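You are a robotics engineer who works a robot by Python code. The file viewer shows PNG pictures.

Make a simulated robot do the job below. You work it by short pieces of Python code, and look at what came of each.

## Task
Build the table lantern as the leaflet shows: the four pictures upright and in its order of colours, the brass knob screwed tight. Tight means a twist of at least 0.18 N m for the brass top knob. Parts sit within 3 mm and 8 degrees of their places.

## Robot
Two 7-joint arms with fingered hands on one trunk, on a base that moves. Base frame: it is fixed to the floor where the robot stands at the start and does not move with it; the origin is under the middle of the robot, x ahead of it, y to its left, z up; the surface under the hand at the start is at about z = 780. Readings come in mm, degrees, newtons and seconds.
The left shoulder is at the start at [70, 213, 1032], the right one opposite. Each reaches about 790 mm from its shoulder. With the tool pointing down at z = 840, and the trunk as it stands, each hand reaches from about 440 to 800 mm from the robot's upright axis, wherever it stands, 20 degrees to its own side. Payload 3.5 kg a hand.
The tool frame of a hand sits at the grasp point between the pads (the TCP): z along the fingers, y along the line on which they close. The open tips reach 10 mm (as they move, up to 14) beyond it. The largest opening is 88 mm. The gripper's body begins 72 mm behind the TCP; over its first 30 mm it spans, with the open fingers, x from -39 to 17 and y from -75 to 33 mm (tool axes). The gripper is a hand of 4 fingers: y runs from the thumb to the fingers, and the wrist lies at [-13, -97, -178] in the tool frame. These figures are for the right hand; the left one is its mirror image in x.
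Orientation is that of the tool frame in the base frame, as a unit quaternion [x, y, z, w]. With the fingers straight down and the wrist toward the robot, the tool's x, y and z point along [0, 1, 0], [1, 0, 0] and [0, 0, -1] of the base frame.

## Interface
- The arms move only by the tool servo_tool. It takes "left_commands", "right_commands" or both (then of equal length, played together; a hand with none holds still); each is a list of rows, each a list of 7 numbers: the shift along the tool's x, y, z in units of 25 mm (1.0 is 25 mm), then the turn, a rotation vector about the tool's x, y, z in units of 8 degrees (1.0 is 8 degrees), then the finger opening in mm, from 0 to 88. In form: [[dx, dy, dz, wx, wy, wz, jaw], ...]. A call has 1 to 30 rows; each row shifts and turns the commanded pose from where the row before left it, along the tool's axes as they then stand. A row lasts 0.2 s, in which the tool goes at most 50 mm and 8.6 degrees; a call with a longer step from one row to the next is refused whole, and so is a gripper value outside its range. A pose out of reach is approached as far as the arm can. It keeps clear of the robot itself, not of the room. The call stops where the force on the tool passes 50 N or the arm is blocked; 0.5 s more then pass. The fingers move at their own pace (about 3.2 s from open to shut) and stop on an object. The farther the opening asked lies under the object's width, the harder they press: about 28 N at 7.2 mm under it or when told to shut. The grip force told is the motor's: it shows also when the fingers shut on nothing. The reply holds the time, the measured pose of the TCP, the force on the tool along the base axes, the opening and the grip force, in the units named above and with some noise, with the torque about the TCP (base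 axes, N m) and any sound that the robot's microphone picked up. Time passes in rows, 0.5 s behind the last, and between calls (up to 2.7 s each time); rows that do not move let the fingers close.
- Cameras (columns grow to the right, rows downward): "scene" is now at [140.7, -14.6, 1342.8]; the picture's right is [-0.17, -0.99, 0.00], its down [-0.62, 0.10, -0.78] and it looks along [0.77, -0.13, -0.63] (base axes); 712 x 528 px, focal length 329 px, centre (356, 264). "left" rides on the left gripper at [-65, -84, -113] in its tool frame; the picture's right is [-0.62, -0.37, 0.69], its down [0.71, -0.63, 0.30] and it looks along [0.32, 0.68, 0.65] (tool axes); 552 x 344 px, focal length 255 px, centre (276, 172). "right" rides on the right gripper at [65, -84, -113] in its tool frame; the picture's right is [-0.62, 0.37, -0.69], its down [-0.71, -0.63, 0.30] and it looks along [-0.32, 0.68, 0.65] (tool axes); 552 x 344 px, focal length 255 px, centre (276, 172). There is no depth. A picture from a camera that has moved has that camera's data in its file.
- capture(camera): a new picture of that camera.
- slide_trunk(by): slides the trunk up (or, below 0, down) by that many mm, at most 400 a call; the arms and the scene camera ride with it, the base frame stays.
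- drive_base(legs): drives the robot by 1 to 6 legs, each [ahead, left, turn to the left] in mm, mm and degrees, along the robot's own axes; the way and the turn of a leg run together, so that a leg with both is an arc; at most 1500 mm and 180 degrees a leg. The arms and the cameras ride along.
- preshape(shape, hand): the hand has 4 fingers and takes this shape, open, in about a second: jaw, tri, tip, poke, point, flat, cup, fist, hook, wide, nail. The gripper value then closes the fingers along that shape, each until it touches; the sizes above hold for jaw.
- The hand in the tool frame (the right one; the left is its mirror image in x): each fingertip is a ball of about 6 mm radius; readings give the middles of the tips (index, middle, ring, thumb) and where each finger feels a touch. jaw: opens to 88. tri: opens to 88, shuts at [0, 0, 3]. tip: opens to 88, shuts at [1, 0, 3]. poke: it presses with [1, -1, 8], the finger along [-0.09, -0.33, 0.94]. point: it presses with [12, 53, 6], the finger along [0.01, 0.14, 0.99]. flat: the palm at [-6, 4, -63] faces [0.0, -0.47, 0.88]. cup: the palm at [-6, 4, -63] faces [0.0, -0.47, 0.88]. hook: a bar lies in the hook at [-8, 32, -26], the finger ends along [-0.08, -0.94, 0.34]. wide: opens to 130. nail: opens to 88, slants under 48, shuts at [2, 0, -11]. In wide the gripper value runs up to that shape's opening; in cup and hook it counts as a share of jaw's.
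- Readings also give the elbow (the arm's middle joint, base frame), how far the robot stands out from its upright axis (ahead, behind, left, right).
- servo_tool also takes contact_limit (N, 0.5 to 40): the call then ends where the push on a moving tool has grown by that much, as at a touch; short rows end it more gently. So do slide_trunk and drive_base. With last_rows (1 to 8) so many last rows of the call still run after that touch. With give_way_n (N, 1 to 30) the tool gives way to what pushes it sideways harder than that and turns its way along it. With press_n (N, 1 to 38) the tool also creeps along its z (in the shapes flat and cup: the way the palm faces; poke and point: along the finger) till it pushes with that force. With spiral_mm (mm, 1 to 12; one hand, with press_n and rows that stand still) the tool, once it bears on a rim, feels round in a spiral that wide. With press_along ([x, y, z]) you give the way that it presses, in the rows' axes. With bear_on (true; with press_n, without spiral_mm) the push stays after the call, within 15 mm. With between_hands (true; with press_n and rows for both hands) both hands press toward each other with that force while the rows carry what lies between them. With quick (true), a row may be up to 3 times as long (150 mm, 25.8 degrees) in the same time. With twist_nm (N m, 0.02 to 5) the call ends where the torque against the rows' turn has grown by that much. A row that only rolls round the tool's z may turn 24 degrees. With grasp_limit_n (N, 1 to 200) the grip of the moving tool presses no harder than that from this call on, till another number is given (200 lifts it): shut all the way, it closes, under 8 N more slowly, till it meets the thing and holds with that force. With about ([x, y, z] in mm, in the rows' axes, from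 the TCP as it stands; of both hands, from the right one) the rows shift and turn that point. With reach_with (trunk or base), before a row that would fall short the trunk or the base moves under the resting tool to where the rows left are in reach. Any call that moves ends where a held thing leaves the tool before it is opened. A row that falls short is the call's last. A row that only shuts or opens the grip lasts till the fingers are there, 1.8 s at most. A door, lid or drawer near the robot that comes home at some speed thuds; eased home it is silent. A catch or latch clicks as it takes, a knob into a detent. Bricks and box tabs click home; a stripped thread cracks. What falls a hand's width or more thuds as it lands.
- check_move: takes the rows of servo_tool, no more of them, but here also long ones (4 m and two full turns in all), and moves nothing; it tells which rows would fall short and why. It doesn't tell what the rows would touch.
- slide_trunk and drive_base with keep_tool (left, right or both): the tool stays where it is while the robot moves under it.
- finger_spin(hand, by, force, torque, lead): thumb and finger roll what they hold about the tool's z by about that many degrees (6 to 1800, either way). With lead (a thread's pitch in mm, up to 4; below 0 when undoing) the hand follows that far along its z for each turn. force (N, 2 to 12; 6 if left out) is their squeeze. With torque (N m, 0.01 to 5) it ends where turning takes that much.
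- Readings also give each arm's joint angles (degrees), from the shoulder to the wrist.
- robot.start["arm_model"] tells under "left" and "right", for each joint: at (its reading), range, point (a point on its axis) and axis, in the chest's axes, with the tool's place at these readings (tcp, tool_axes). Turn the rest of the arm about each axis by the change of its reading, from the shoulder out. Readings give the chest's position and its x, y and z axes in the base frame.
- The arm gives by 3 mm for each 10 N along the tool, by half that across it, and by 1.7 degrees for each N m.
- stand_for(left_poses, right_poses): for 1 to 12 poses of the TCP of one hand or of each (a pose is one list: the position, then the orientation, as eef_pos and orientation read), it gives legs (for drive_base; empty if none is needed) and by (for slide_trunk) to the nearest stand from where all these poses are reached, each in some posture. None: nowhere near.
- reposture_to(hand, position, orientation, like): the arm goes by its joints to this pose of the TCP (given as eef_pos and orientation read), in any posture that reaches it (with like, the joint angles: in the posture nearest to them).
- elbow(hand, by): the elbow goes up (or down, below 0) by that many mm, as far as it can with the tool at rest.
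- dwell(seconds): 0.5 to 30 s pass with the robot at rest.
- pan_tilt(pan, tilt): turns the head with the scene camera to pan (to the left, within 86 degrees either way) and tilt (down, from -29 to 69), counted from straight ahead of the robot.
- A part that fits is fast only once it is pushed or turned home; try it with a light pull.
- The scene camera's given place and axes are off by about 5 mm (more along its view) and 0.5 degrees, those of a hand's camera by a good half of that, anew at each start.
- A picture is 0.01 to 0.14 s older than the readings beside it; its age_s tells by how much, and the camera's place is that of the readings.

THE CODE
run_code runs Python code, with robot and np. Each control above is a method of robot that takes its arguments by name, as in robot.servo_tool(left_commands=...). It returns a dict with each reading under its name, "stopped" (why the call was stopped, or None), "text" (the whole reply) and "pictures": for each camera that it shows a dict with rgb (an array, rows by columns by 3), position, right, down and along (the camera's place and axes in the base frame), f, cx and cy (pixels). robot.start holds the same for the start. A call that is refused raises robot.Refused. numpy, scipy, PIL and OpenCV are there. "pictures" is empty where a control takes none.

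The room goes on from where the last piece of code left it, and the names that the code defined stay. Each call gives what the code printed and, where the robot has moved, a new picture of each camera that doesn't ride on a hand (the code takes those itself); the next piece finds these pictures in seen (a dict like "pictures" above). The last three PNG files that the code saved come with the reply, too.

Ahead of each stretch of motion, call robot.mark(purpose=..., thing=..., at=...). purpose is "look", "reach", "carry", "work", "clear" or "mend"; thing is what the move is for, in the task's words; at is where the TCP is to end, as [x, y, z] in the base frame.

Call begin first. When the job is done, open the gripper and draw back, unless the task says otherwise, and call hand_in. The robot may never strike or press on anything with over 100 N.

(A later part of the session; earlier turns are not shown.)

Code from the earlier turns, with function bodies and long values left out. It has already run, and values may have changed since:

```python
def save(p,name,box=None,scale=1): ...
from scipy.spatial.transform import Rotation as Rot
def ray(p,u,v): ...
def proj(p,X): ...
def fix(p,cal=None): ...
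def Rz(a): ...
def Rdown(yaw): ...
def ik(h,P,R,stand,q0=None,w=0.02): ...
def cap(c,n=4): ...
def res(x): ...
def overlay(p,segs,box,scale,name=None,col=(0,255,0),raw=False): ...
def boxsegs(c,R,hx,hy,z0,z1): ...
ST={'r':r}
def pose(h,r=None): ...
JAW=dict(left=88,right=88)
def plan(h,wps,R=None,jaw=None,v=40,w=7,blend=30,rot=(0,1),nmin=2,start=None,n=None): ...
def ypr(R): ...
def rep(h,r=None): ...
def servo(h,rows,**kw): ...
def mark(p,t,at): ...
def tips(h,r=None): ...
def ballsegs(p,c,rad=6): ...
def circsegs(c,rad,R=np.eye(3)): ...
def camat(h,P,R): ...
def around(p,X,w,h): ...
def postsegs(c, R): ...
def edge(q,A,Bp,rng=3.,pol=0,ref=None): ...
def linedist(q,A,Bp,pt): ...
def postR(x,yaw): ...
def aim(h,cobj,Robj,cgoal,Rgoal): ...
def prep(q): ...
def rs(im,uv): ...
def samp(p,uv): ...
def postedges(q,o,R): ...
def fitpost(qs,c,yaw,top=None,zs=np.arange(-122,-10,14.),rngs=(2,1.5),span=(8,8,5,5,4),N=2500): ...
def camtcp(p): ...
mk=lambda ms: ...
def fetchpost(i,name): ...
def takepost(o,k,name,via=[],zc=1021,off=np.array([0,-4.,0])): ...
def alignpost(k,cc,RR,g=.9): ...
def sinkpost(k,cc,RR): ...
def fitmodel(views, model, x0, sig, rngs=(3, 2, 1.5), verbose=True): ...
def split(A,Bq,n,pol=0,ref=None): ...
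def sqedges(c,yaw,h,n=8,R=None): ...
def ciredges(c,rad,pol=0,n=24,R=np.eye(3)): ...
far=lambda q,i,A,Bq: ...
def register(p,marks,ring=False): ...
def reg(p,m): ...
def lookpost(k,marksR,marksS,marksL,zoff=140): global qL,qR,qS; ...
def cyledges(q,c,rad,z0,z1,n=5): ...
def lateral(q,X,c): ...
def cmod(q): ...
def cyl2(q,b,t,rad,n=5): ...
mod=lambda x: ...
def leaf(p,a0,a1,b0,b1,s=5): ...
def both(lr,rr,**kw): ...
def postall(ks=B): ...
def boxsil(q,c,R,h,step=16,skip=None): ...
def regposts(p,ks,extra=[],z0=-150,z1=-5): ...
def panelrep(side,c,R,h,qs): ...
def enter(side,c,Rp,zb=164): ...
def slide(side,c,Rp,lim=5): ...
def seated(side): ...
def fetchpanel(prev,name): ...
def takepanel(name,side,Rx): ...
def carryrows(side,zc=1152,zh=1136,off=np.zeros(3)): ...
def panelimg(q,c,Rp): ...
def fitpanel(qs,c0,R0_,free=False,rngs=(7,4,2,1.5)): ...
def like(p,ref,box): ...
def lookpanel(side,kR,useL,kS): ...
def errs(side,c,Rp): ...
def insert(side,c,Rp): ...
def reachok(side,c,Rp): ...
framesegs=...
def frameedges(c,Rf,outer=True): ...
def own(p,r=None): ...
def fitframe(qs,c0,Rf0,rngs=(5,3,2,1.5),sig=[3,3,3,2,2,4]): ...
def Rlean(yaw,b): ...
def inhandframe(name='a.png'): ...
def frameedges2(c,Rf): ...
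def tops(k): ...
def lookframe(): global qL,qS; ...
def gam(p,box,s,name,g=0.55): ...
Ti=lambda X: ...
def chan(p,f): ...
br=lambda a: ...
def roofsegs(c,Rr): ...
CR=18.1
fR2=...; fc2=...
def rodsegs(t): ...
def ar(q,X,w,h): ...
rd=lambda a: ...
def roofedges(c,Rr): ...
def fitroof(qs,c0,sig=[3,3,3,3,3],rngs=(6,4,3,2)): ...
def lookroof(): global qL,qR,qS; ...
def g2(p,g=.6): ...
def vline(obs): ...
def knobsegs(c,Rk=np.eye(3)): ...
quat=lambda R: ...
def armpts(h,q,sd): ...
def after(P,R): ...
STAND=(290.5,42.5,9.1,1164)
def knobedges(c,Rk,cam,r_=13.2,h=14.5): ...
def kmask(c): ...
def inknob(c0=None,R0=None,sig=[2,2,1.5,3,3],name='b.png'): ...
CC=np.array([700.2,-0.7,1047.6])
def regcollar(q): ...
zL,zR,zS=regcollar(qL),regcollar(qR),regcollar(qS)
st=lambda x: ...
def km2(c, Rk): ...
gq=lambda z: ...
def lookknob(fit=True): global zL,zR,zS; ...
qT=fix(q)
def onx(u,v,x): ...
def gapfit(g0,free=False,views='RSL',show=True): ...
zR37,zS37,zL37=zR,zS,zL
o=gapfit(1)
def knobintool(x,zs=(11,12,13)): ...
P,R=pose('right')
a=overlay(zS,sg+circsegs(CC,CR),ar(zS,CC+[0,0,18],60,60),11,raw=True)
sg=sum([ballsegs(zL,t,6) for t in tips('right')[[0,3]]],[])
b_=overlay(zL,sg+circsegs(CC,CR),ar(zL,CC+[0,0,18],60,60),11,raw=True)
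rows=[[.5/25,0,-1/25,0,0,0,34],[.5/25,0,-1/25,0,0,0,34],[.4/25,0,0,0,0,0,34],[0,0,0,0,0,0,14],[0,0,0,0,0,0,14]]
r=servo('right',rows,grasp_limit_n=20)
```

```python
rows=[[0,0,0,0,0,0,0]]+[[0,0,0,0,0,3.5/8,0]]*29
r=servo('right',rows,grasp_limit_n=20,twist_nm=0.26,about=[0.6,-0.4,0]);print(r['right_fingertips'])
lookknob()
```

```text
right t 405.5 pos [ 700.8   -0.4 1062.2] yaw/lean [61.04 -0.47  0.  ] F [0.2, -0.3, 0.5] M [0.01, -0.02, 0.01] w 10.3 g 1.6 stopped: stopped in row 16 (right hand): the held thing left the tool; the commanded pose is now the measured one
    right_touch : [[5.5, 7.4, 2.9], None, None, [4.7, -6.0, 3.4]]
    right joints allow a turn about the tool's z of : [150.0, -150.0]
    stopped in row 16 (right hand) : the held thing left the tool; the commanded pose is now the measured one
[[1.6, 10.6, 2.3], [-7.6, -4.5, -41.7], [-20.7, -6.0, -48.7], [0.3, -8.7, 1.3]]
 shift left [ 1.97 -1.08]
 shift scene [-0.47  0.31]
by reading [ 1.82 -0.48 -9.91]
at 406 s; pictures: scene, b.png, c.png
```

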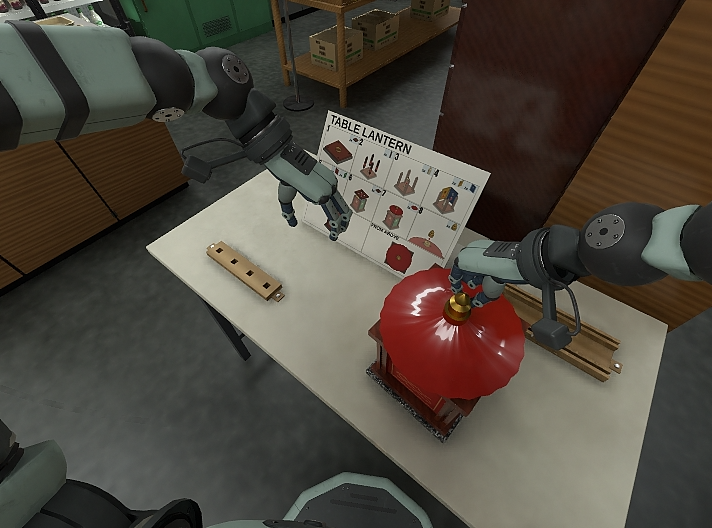

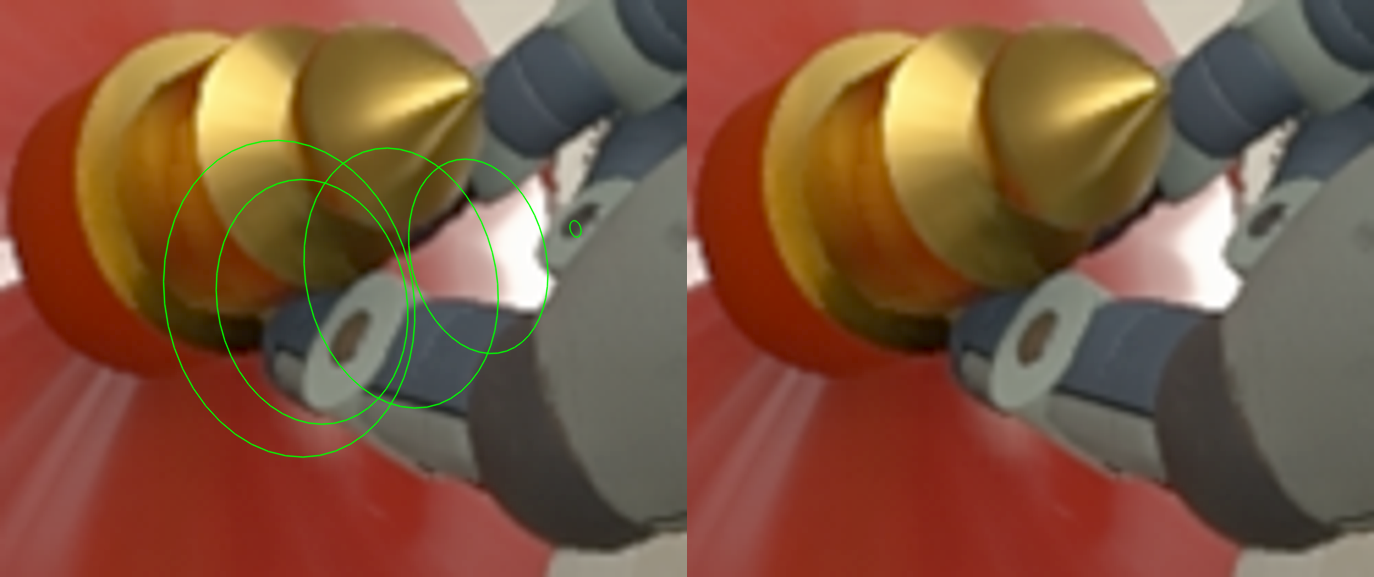

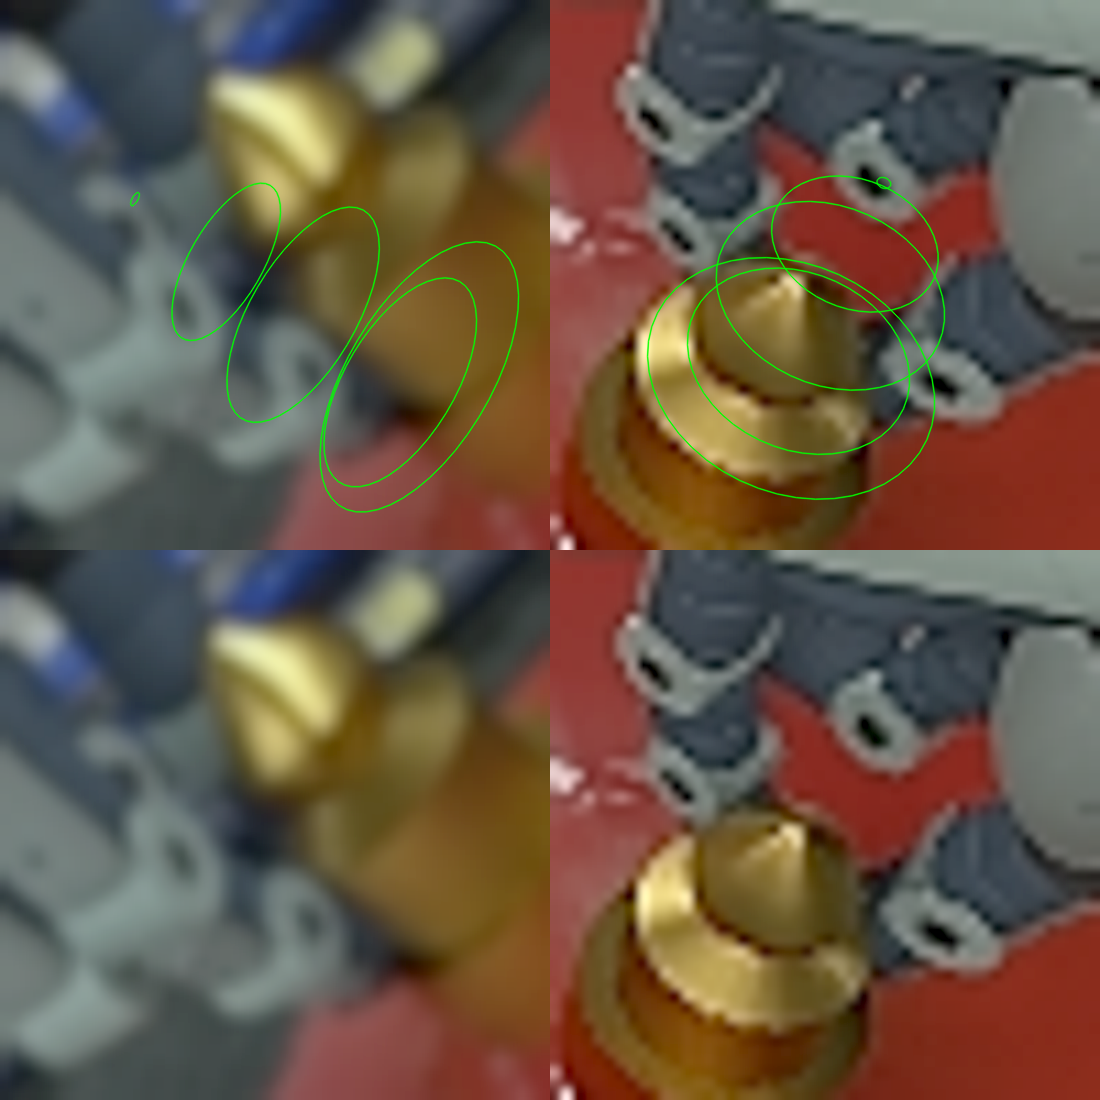

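```python
L38,R38,S38=cap('left',8),cap('right',8),cap('scene',8);r38=ST['r']
qL,qR,qS=own(L38),own(R38),fix(S38)
sg=postall()+framesegs(fc2+[0,0,1],fR2)[48:60]
save(np.hstack([overlay(z,[],(220,10,440,230),3.2,raw=True) for z in (zL37,qL)]),'a.png')
save(np.hstack([overlay(z,[],(350,250,550,450),3.5,raw=True) for z in (zS37,qS)]),'b.png')
save(g2(R38),'c.png',None,2.4)
```

```text
at 406 s; pictures: a.png, b.png, c.png
```

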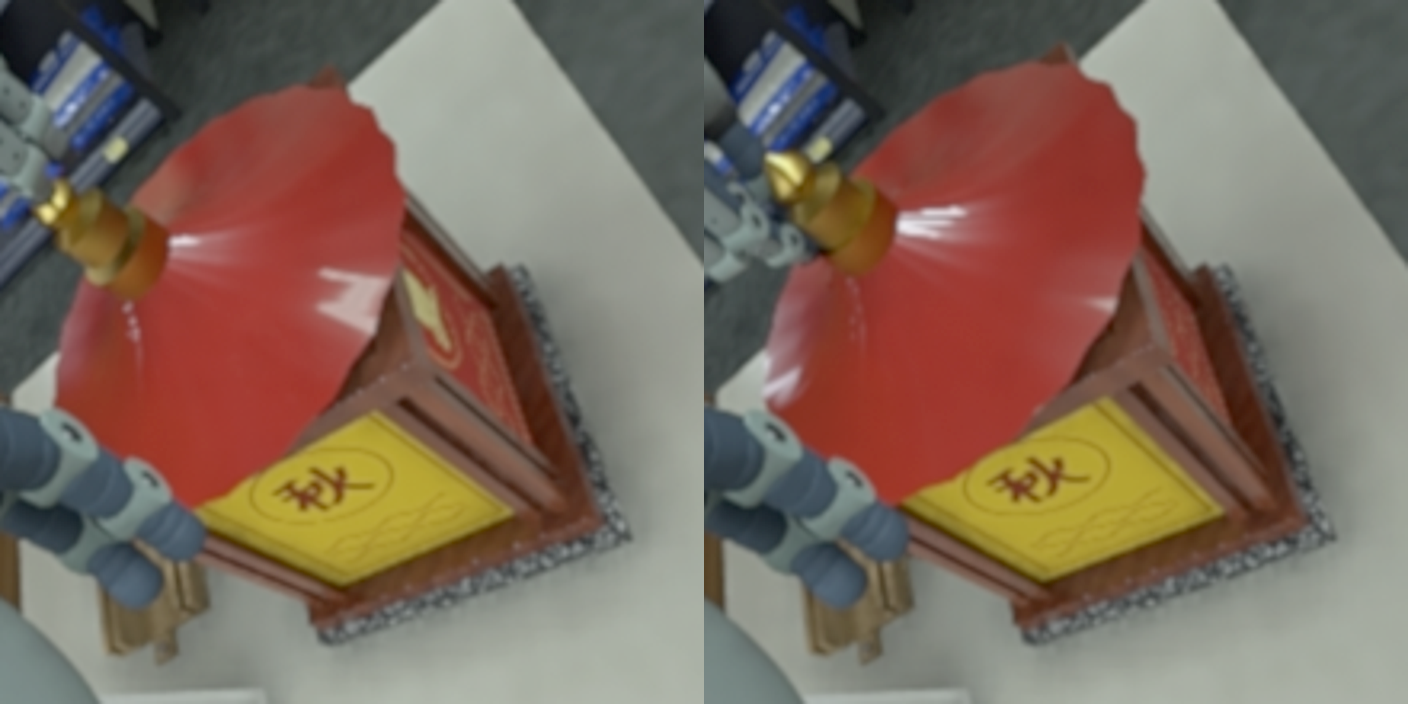

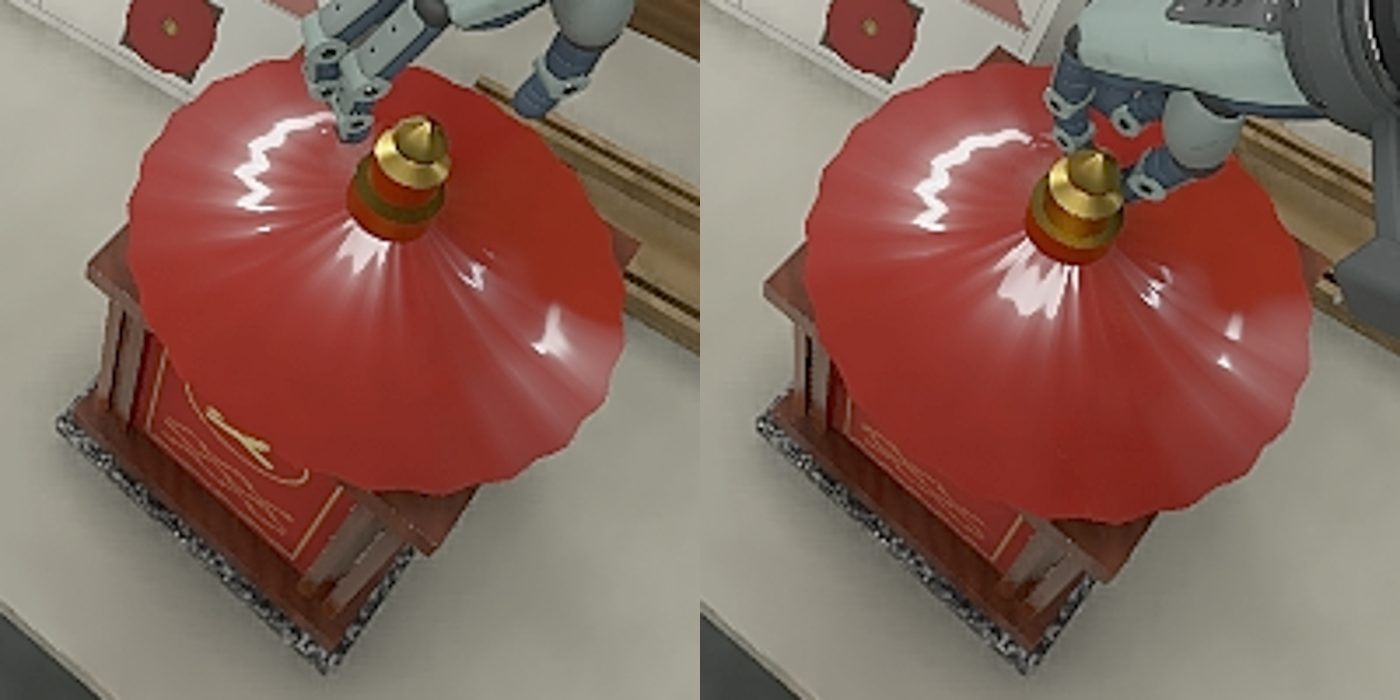

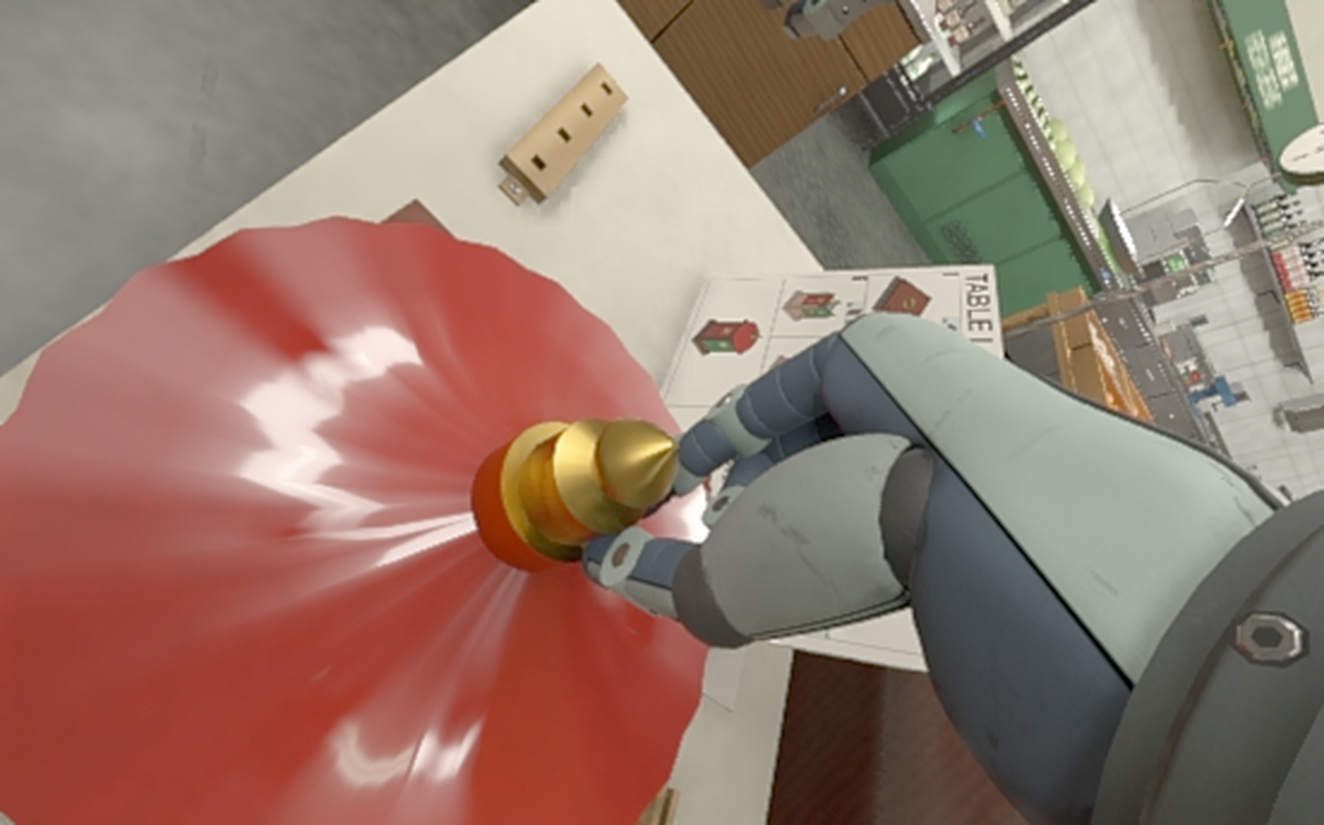

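```python
P,R=pose('right')
mark('mend','brass knob',P)
rows=[[0,0,0,0,0,0,j] for j in (14,14,17.5,17.5,21,21,25,30,36,40)]
r=servo('right',rows,grasp_limit_n=8)
L39,R39,S39=cap('left',8),cap('right',8),cap('scene',8);r39=r
qL,qR,qS=own(L39),own(R39),fix(S39)
b=fitroof([qL,qS],CC);print(b[0]-CC)
save(np.hstack([overlay(z,[],(220,10,440,230),3.2,raw=True) for z in (zL37,qL)]),'a.png')
save(np.hstack([overlay(z,[],(350,250,550,450),3.5,raw=True) for z in (zS37,qS)]),'b.png')
save(g2(R39),'c.png',None,2.4)
```

```text
right t 409.1 pos [ 700.5   -0.4 1062.5] yaw/lean [61.29 -0.36 -0.03] F [1.2, 0.1, 0.8] M [0.05, 0.02, -0.02] w 37.5 g 0.1 stopped: None
    left_mean force : [-0.15, 0.05, 0.02]
    right_mean force : [0.87, -0.78, 0.44]
    right_touch : [None, [-3.1, 1.9, -22.3], None, None]
    right joints allow a turn about the tool's z of : [150.0, -150.0]
 fit [-1.    1.45 -0.86 -0.34  0.41] n 124 med px 0.43 sd [0.24 0.21 0.3  0.16 0.21]
[-1.    1.45 -0.86]
at 409 s; pictures: scene, a.png, b.png, c.png
```

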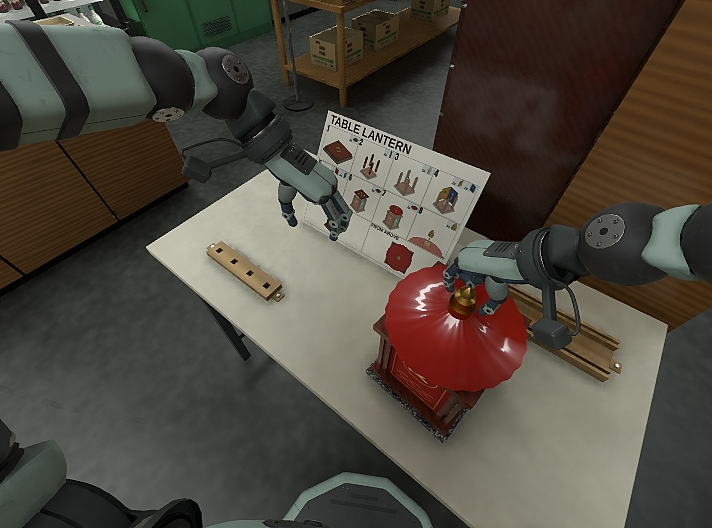

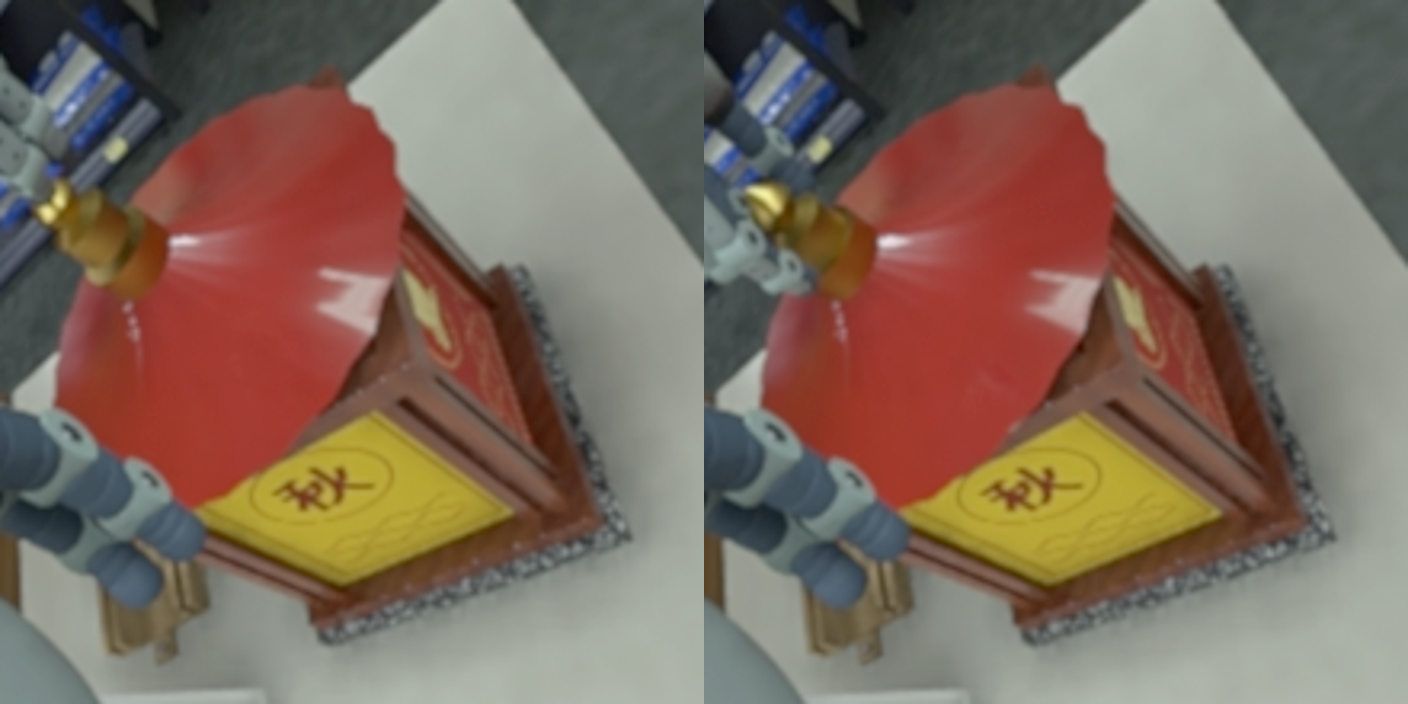

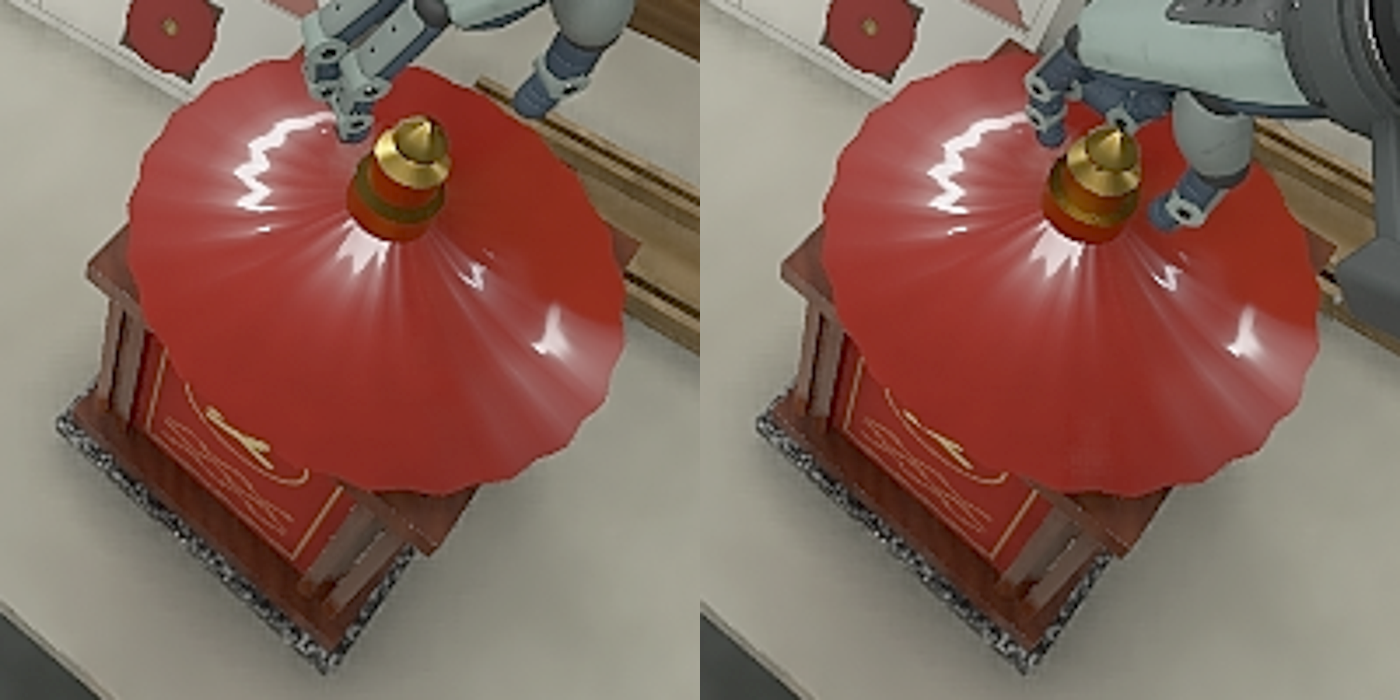

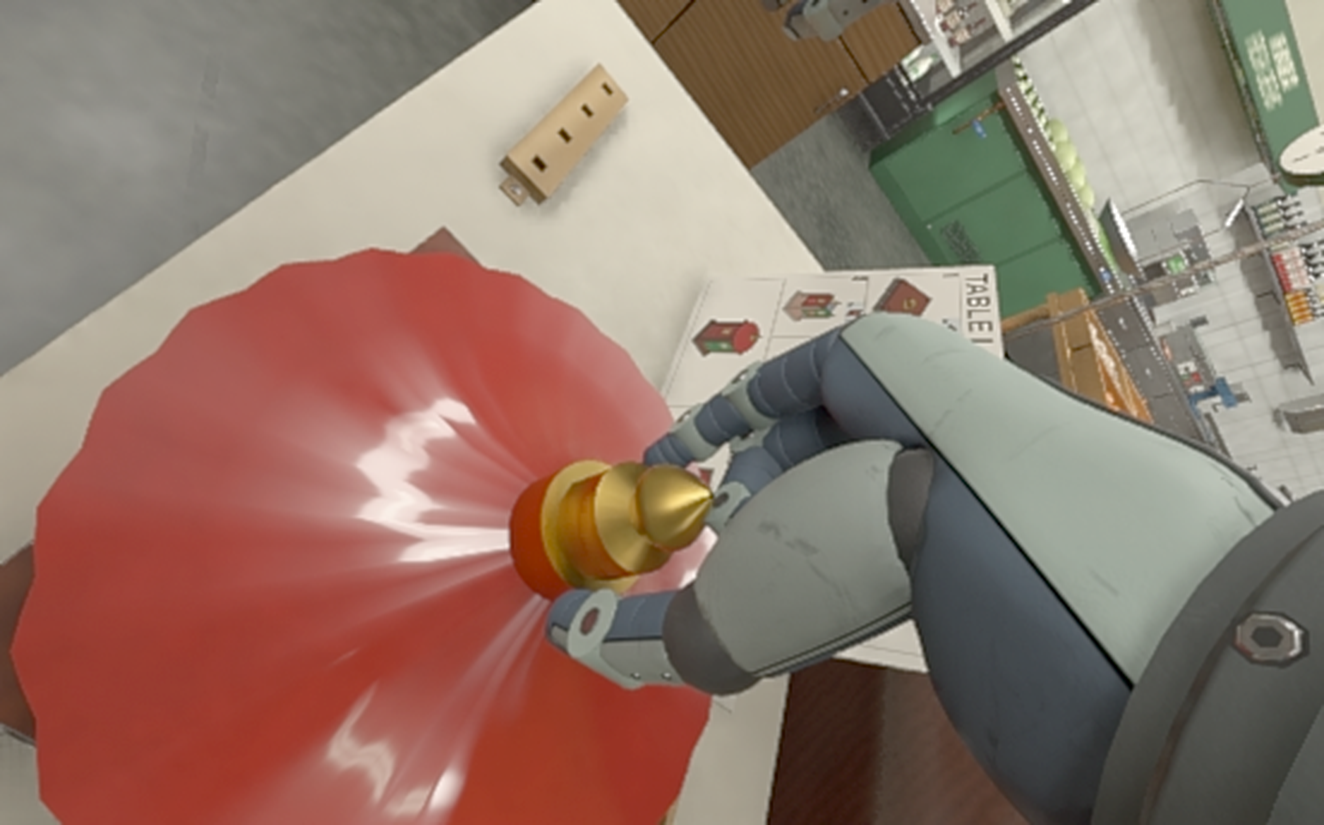

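```python
FC=np.array([700.2,-0.7,990.3]);FRm=Rz(-26.0)
RB=Rdown(-116)@Rot.from_euler('x',-50,degrees=True).as_matrix()
it=np.array(ST['r']['left_fingertips'][0])
def blockpos(gap): return FC+FRm@[-77,93+gap,-6.5]-RB@it
out=FRm@[0,1,0]
lw=[blockpos(55)+[0,0,25],blockpos(9)]
P,R=pose('right');RS=Rdown(125)
G=np.r_[CC[:2]+[.5,.2],1060.5]-RS@[-1.3,0,0]
rw=[P+[0,0,15],G+[0,0,42]]
lr=plan('left',lw,RB,53,v=25,w=6.5,blend=40);n=max(len(lr),12)
lr=plan('left',lw,RB,53,blend=40,n=n);rr=plan('right',rw,RS,56,blend=5,rot=(.12,1),n=n)
print(n,np.abs(np.array(rr)[:,5]).max()*8,blockpos(9),robot.check_move(left_commands=lr,right_commands=rr)['text'])
s=ik('left',blockpos(1),RB,STAND,ST['r']['left_joint angles']);print(s);print(np.array([Ti(w) for w in armpts('left',s[0],STAND)[1]]).round())
```

```text
12 7.239925973879469 [691.88 142.83 961.1 ] every row is in reach
left fingertips at the last pose, as now bent (base frame): [[677.0, 124.0, 985.0], [689.0, 118.0, 986.0], [729.0, 169.0, 988.0], [701.0, 160.0, 934.0]]
right fingertips at the last pose, as now bent (base frame): [[684.0, 20.0, 1098.0], [707.0, 1.0, 1141.0], [720.0, 6.0, 1148.0], [714.0, -23.0, 1099.0]]
(array([ 83.73,  32.88,  63.6 ,  77.27, -20.65, -79.02, -99.07]), np.float64(0.00014735390161231483), np.float64(35.97648233099876))
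[[ 208.  362. 1164.]
 [ 248.  440. 1156.]
 [ 362.  611. 1124.]
 [ 555.  589. 1013.]
 [ 624.  570. 1001.]
 [ 619.  515.  998.]
 [ 594.  373.  961.]]
at 409 s; pictures: scene
```

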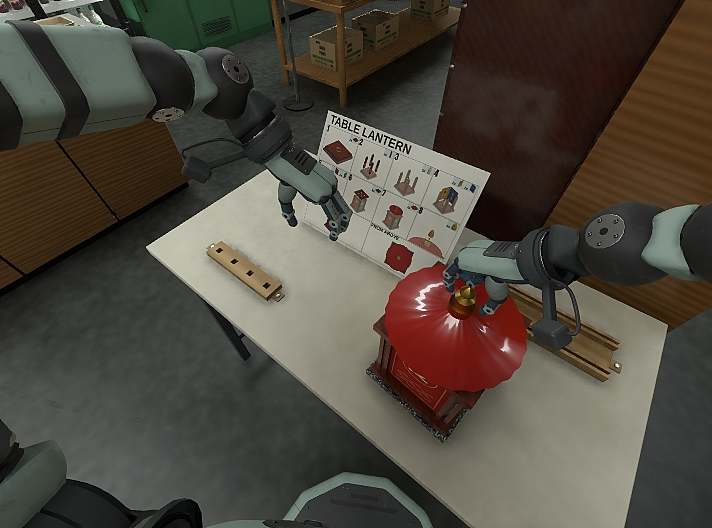

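```python
for k,row in enumerate(rr): row[6]=40 if k<6 else 60
mark('mend','brass knob',G)
r=both(lr,rr)
L40,R40,S40=cap('left',8),cap('right',8),cap('scene',8);r40=r
qL,qR,qS=own(L40),own(R40),fix(S40)
b=fitroof([qR,qS],CC);print(b[0]-CC)
sg=boxsegs(FC,FRm,87,87,-14,0)
overlay(qL,sg+postall()+sum([ballsegs(qL,t,6) for t in tips('left')[:2]],[]),(0,0,552,344),2.5,'a.png',raw=True)
overlay(qS,sg+sum([ballsegs(qS,t,6) for t in tips('left')[:2]],[]),(320,240,560,450),5,'b.png',raw=True)
overlay(qR,sg+sum([ballsegs(qR,t,6) for t in tips('left')[:2]],[])+knobsegs(CC),(0,0,552,344),2.5,'c.png',raw=True)
```

```text
left t 412.0 pos [693.8 143.4 962.2] yaw/lean [-115.78  -19.29  -39.39] F [-0.1, -0.6, 0.7] M [0.0, -0.01, -0.02] w 53.4 g 0.0 stopped: None
    left joints allow a turn about the tool's z of : [110.0, -350.0]
    right joints allow a turn about the tool's z of : [210.0, -100.0]
right t 412.0 pos [ 698.    -1.7 1101.4] yaw/lean [124.91  -0.33  -0.1 ] F [-0.3, 0.4, 0.6] M [0.0, 0.01, 0.0] w 64.0 g 0.0 stopped: None
    left joints allow a turn about the tool's z of : [110.0, -350.0]
    right joints allow a turn about the tool's z of : [210.0, -100.0]
 fit [-1.72  1.4   1.45  0.09  0.1 ] n 125 med px 0.28 sd [0.09 0.11 0.19 0.11 0.12]
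[-1.72  1.4   1.45]
at 412 s; pictures: scene, a.png, b.png, c.png
```

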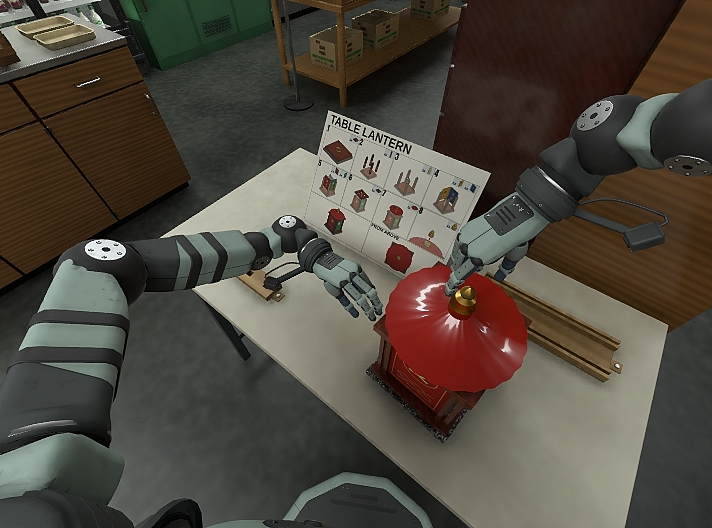

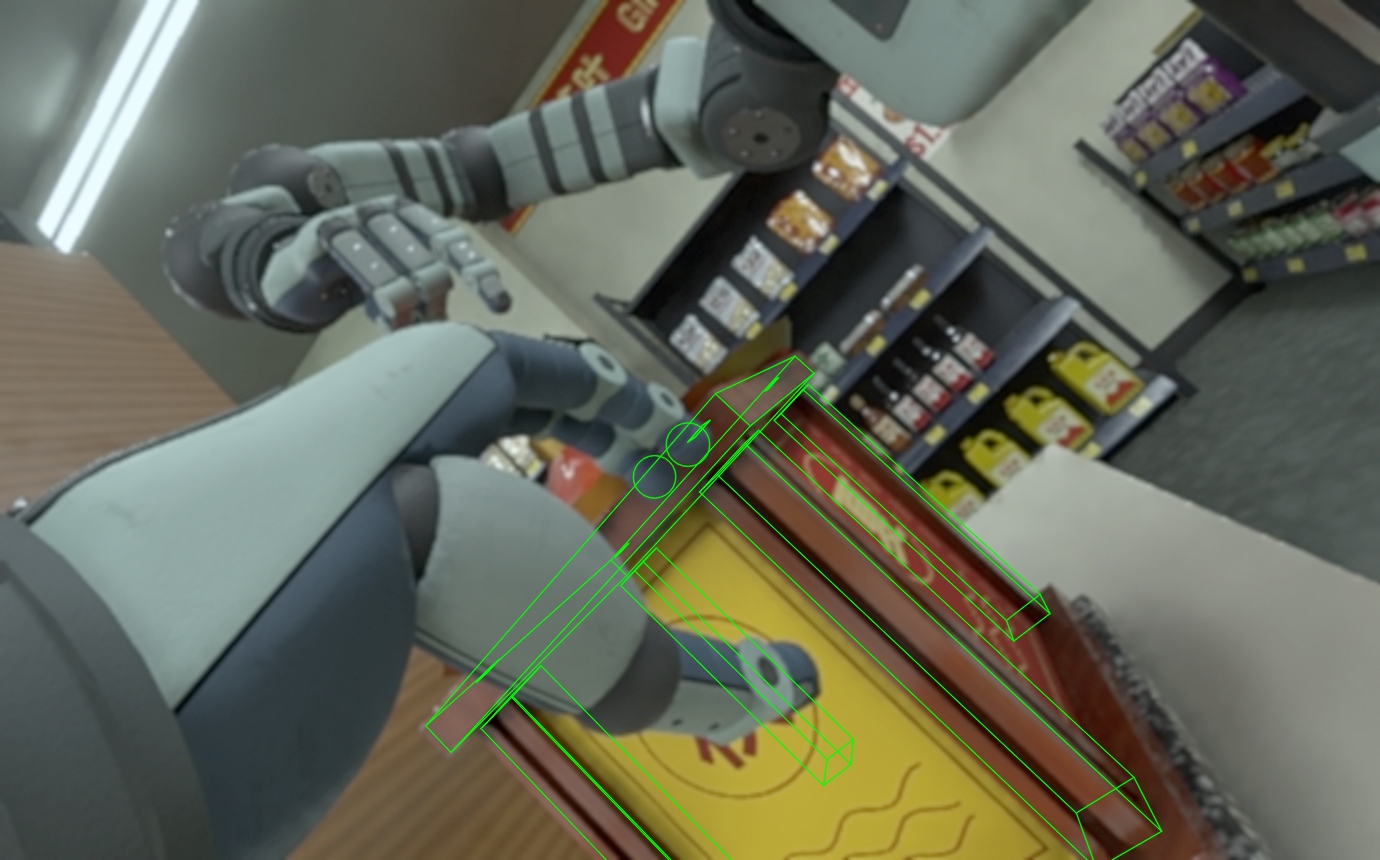

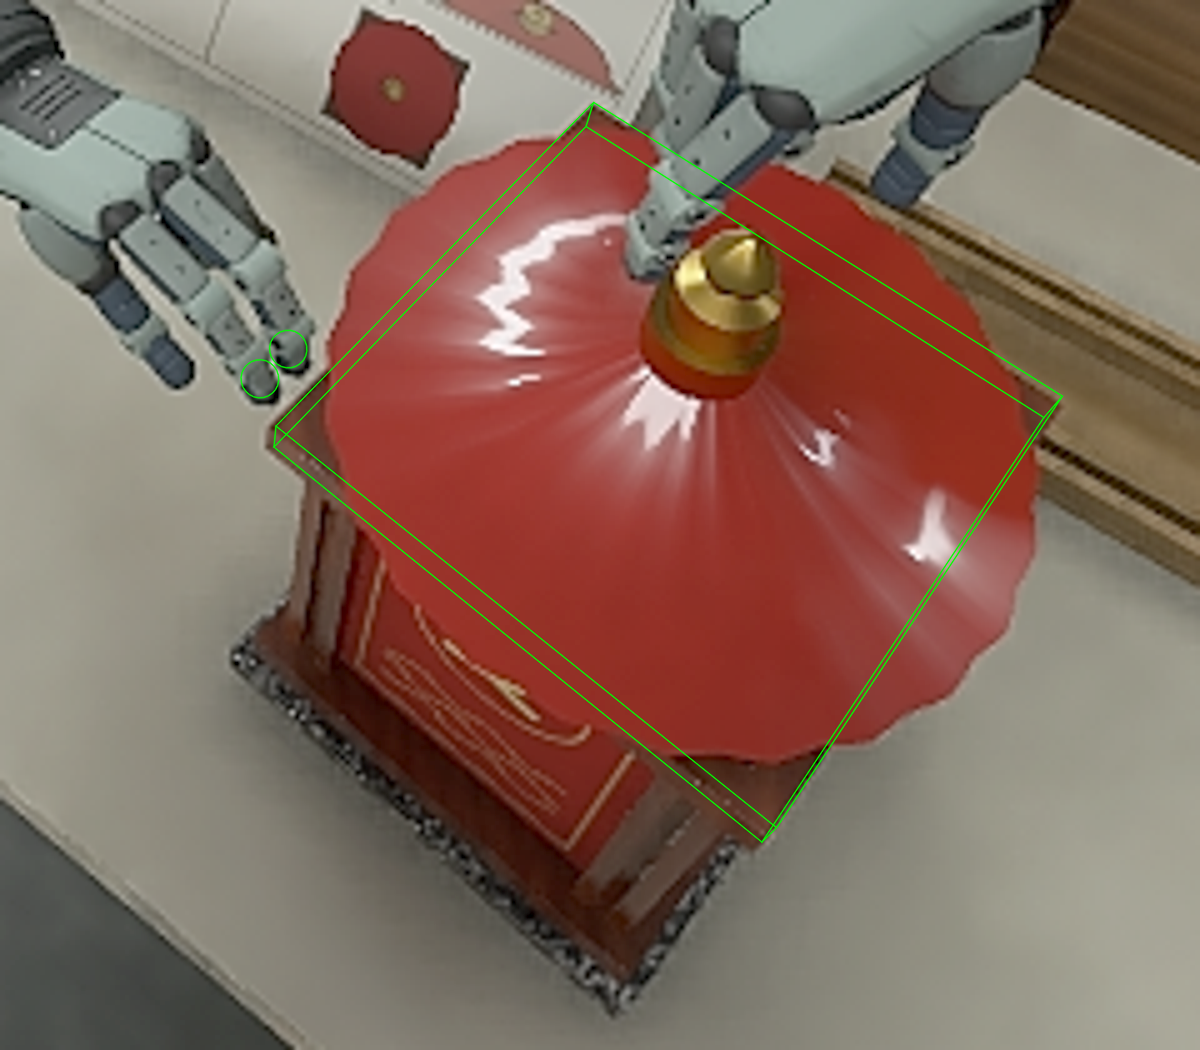

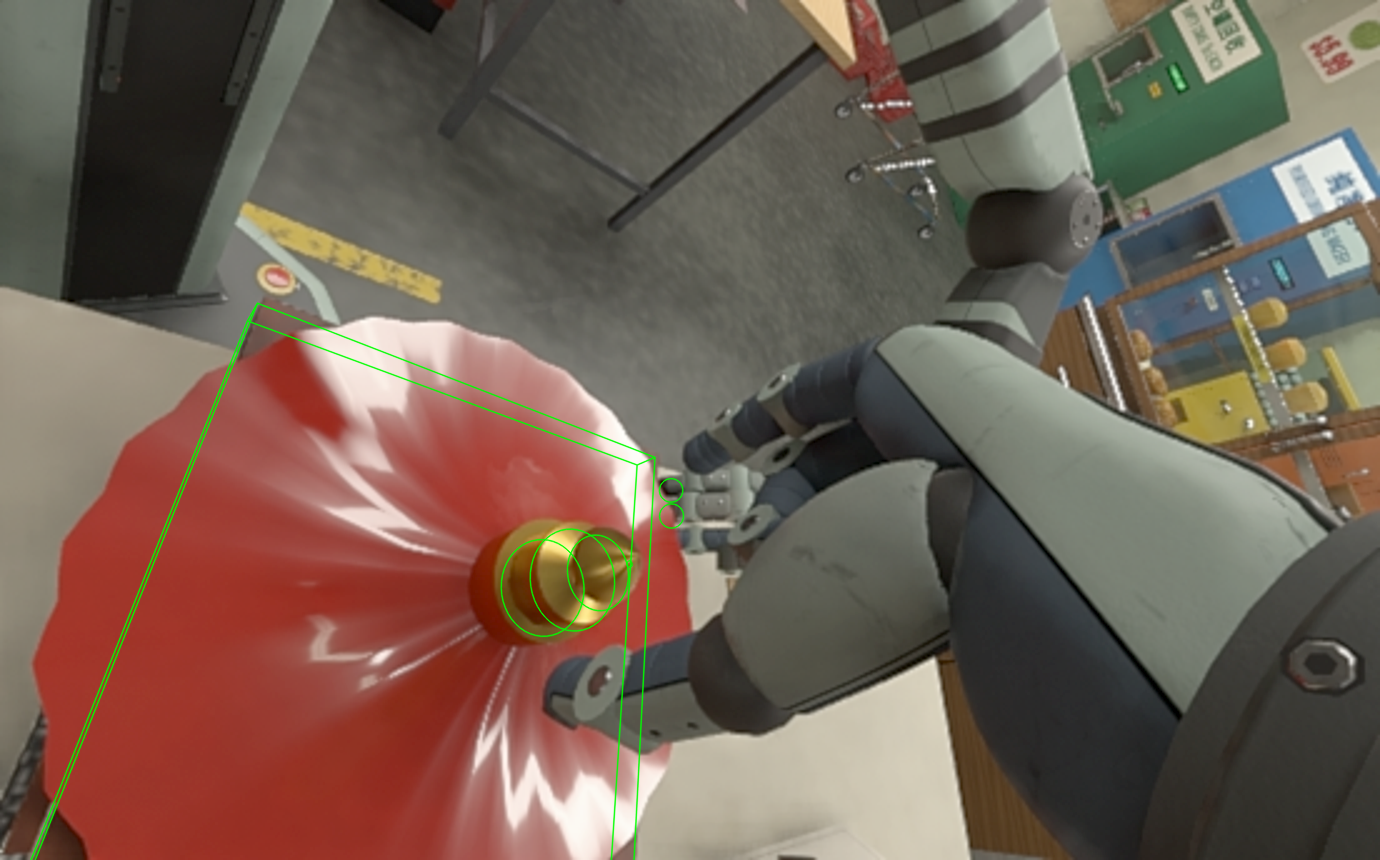

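```python
ST['r']=robot.preshape(shape='tri',hand='right');JAW['right']=88
C2=CC+[-1.6,1.3,0]
G=np.r_[C2[:2],1059.8]-RS@[-1.3,0,0]
mark('reach','brass knob',G)
PL,RL=pose('left');n=14
lr=plan('left',[PL+FRm@[-3,-8.5,-1]],RB,53,n=n);rr=plan('right',[G+[0,0,25],G],RS,40,blend=8,n=n)
r=both(lr,rr,contact_limit=3)
def look3():
    global qL,qR,qS,zR,zS,zL
    qL,qR,qS=own(cap('left',8)),own(cap('right',8)),fix(cap('scene',8));zR,zS,zL=qR,qS,qL
    save(np.hstack([overlay(qL,[],(200,110,380,290),4,raw=True),overlay(qR,knobsegs(C2),(195,160,315,280),6,raw=True)]),'a.png')
    overlay(qS,boxsegs(FC+[-1.6,1.3,0],FRm,87,87,0,0),(320,240,560,450),5,'b.png',raw=True)
look3();print(gapfit(.5,views='R',show=False));print(knobintool(gapfit(.5,views='R',show=False)[0]))
```

```text
left t 416.3 pos [686.9 137.2 961.4] yaw/lean [-115.88  -19.44  -39.4 ] F [0.4, 0.5, 0.6] M [-0.05, -0.01, 0.01] w 54.9 g 0.0 stopped: None
    left_touch : [[-3.6, 35.5, 9.9], None, None, None]
    left joints allow a turn about the tool's z of : [110.0, -350.0]
    right joints allow a turn about the tool's z of : [220.0, -90.0]
right t 416.3 pos [ 698.    -0.2 1059.4] yaw/lean [125.28   0.25  -0.04] F [1.0, 0.4, -0.5] M [-0.03, -0.01, -0.02] w 40.6 g 0.2 stopped: None
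    left_touch : [[-3.6, 35.5, 9.9], None, None, None]
    left joints allow a turn about the tool's z of : [110.0, -350.0]
    right joints allow a turn about the tool's z of : [220.0, -90.0]
R [ 0.6  -3.64  0.51 14.   15.5 ]
[array([ 0.6 , -3.64,  0.51, 14.  , 15.5 ])]
R [ 0.6  -3.64  0.51 14.   15.5 ]
[array([-0.41,  0.36, 11.  ]), array([-0.93,  1.04, 12.  ]), array([-1.46,  1.72, 13.  ])]
at 416 s; pictures: scene, a.png, b.png
```

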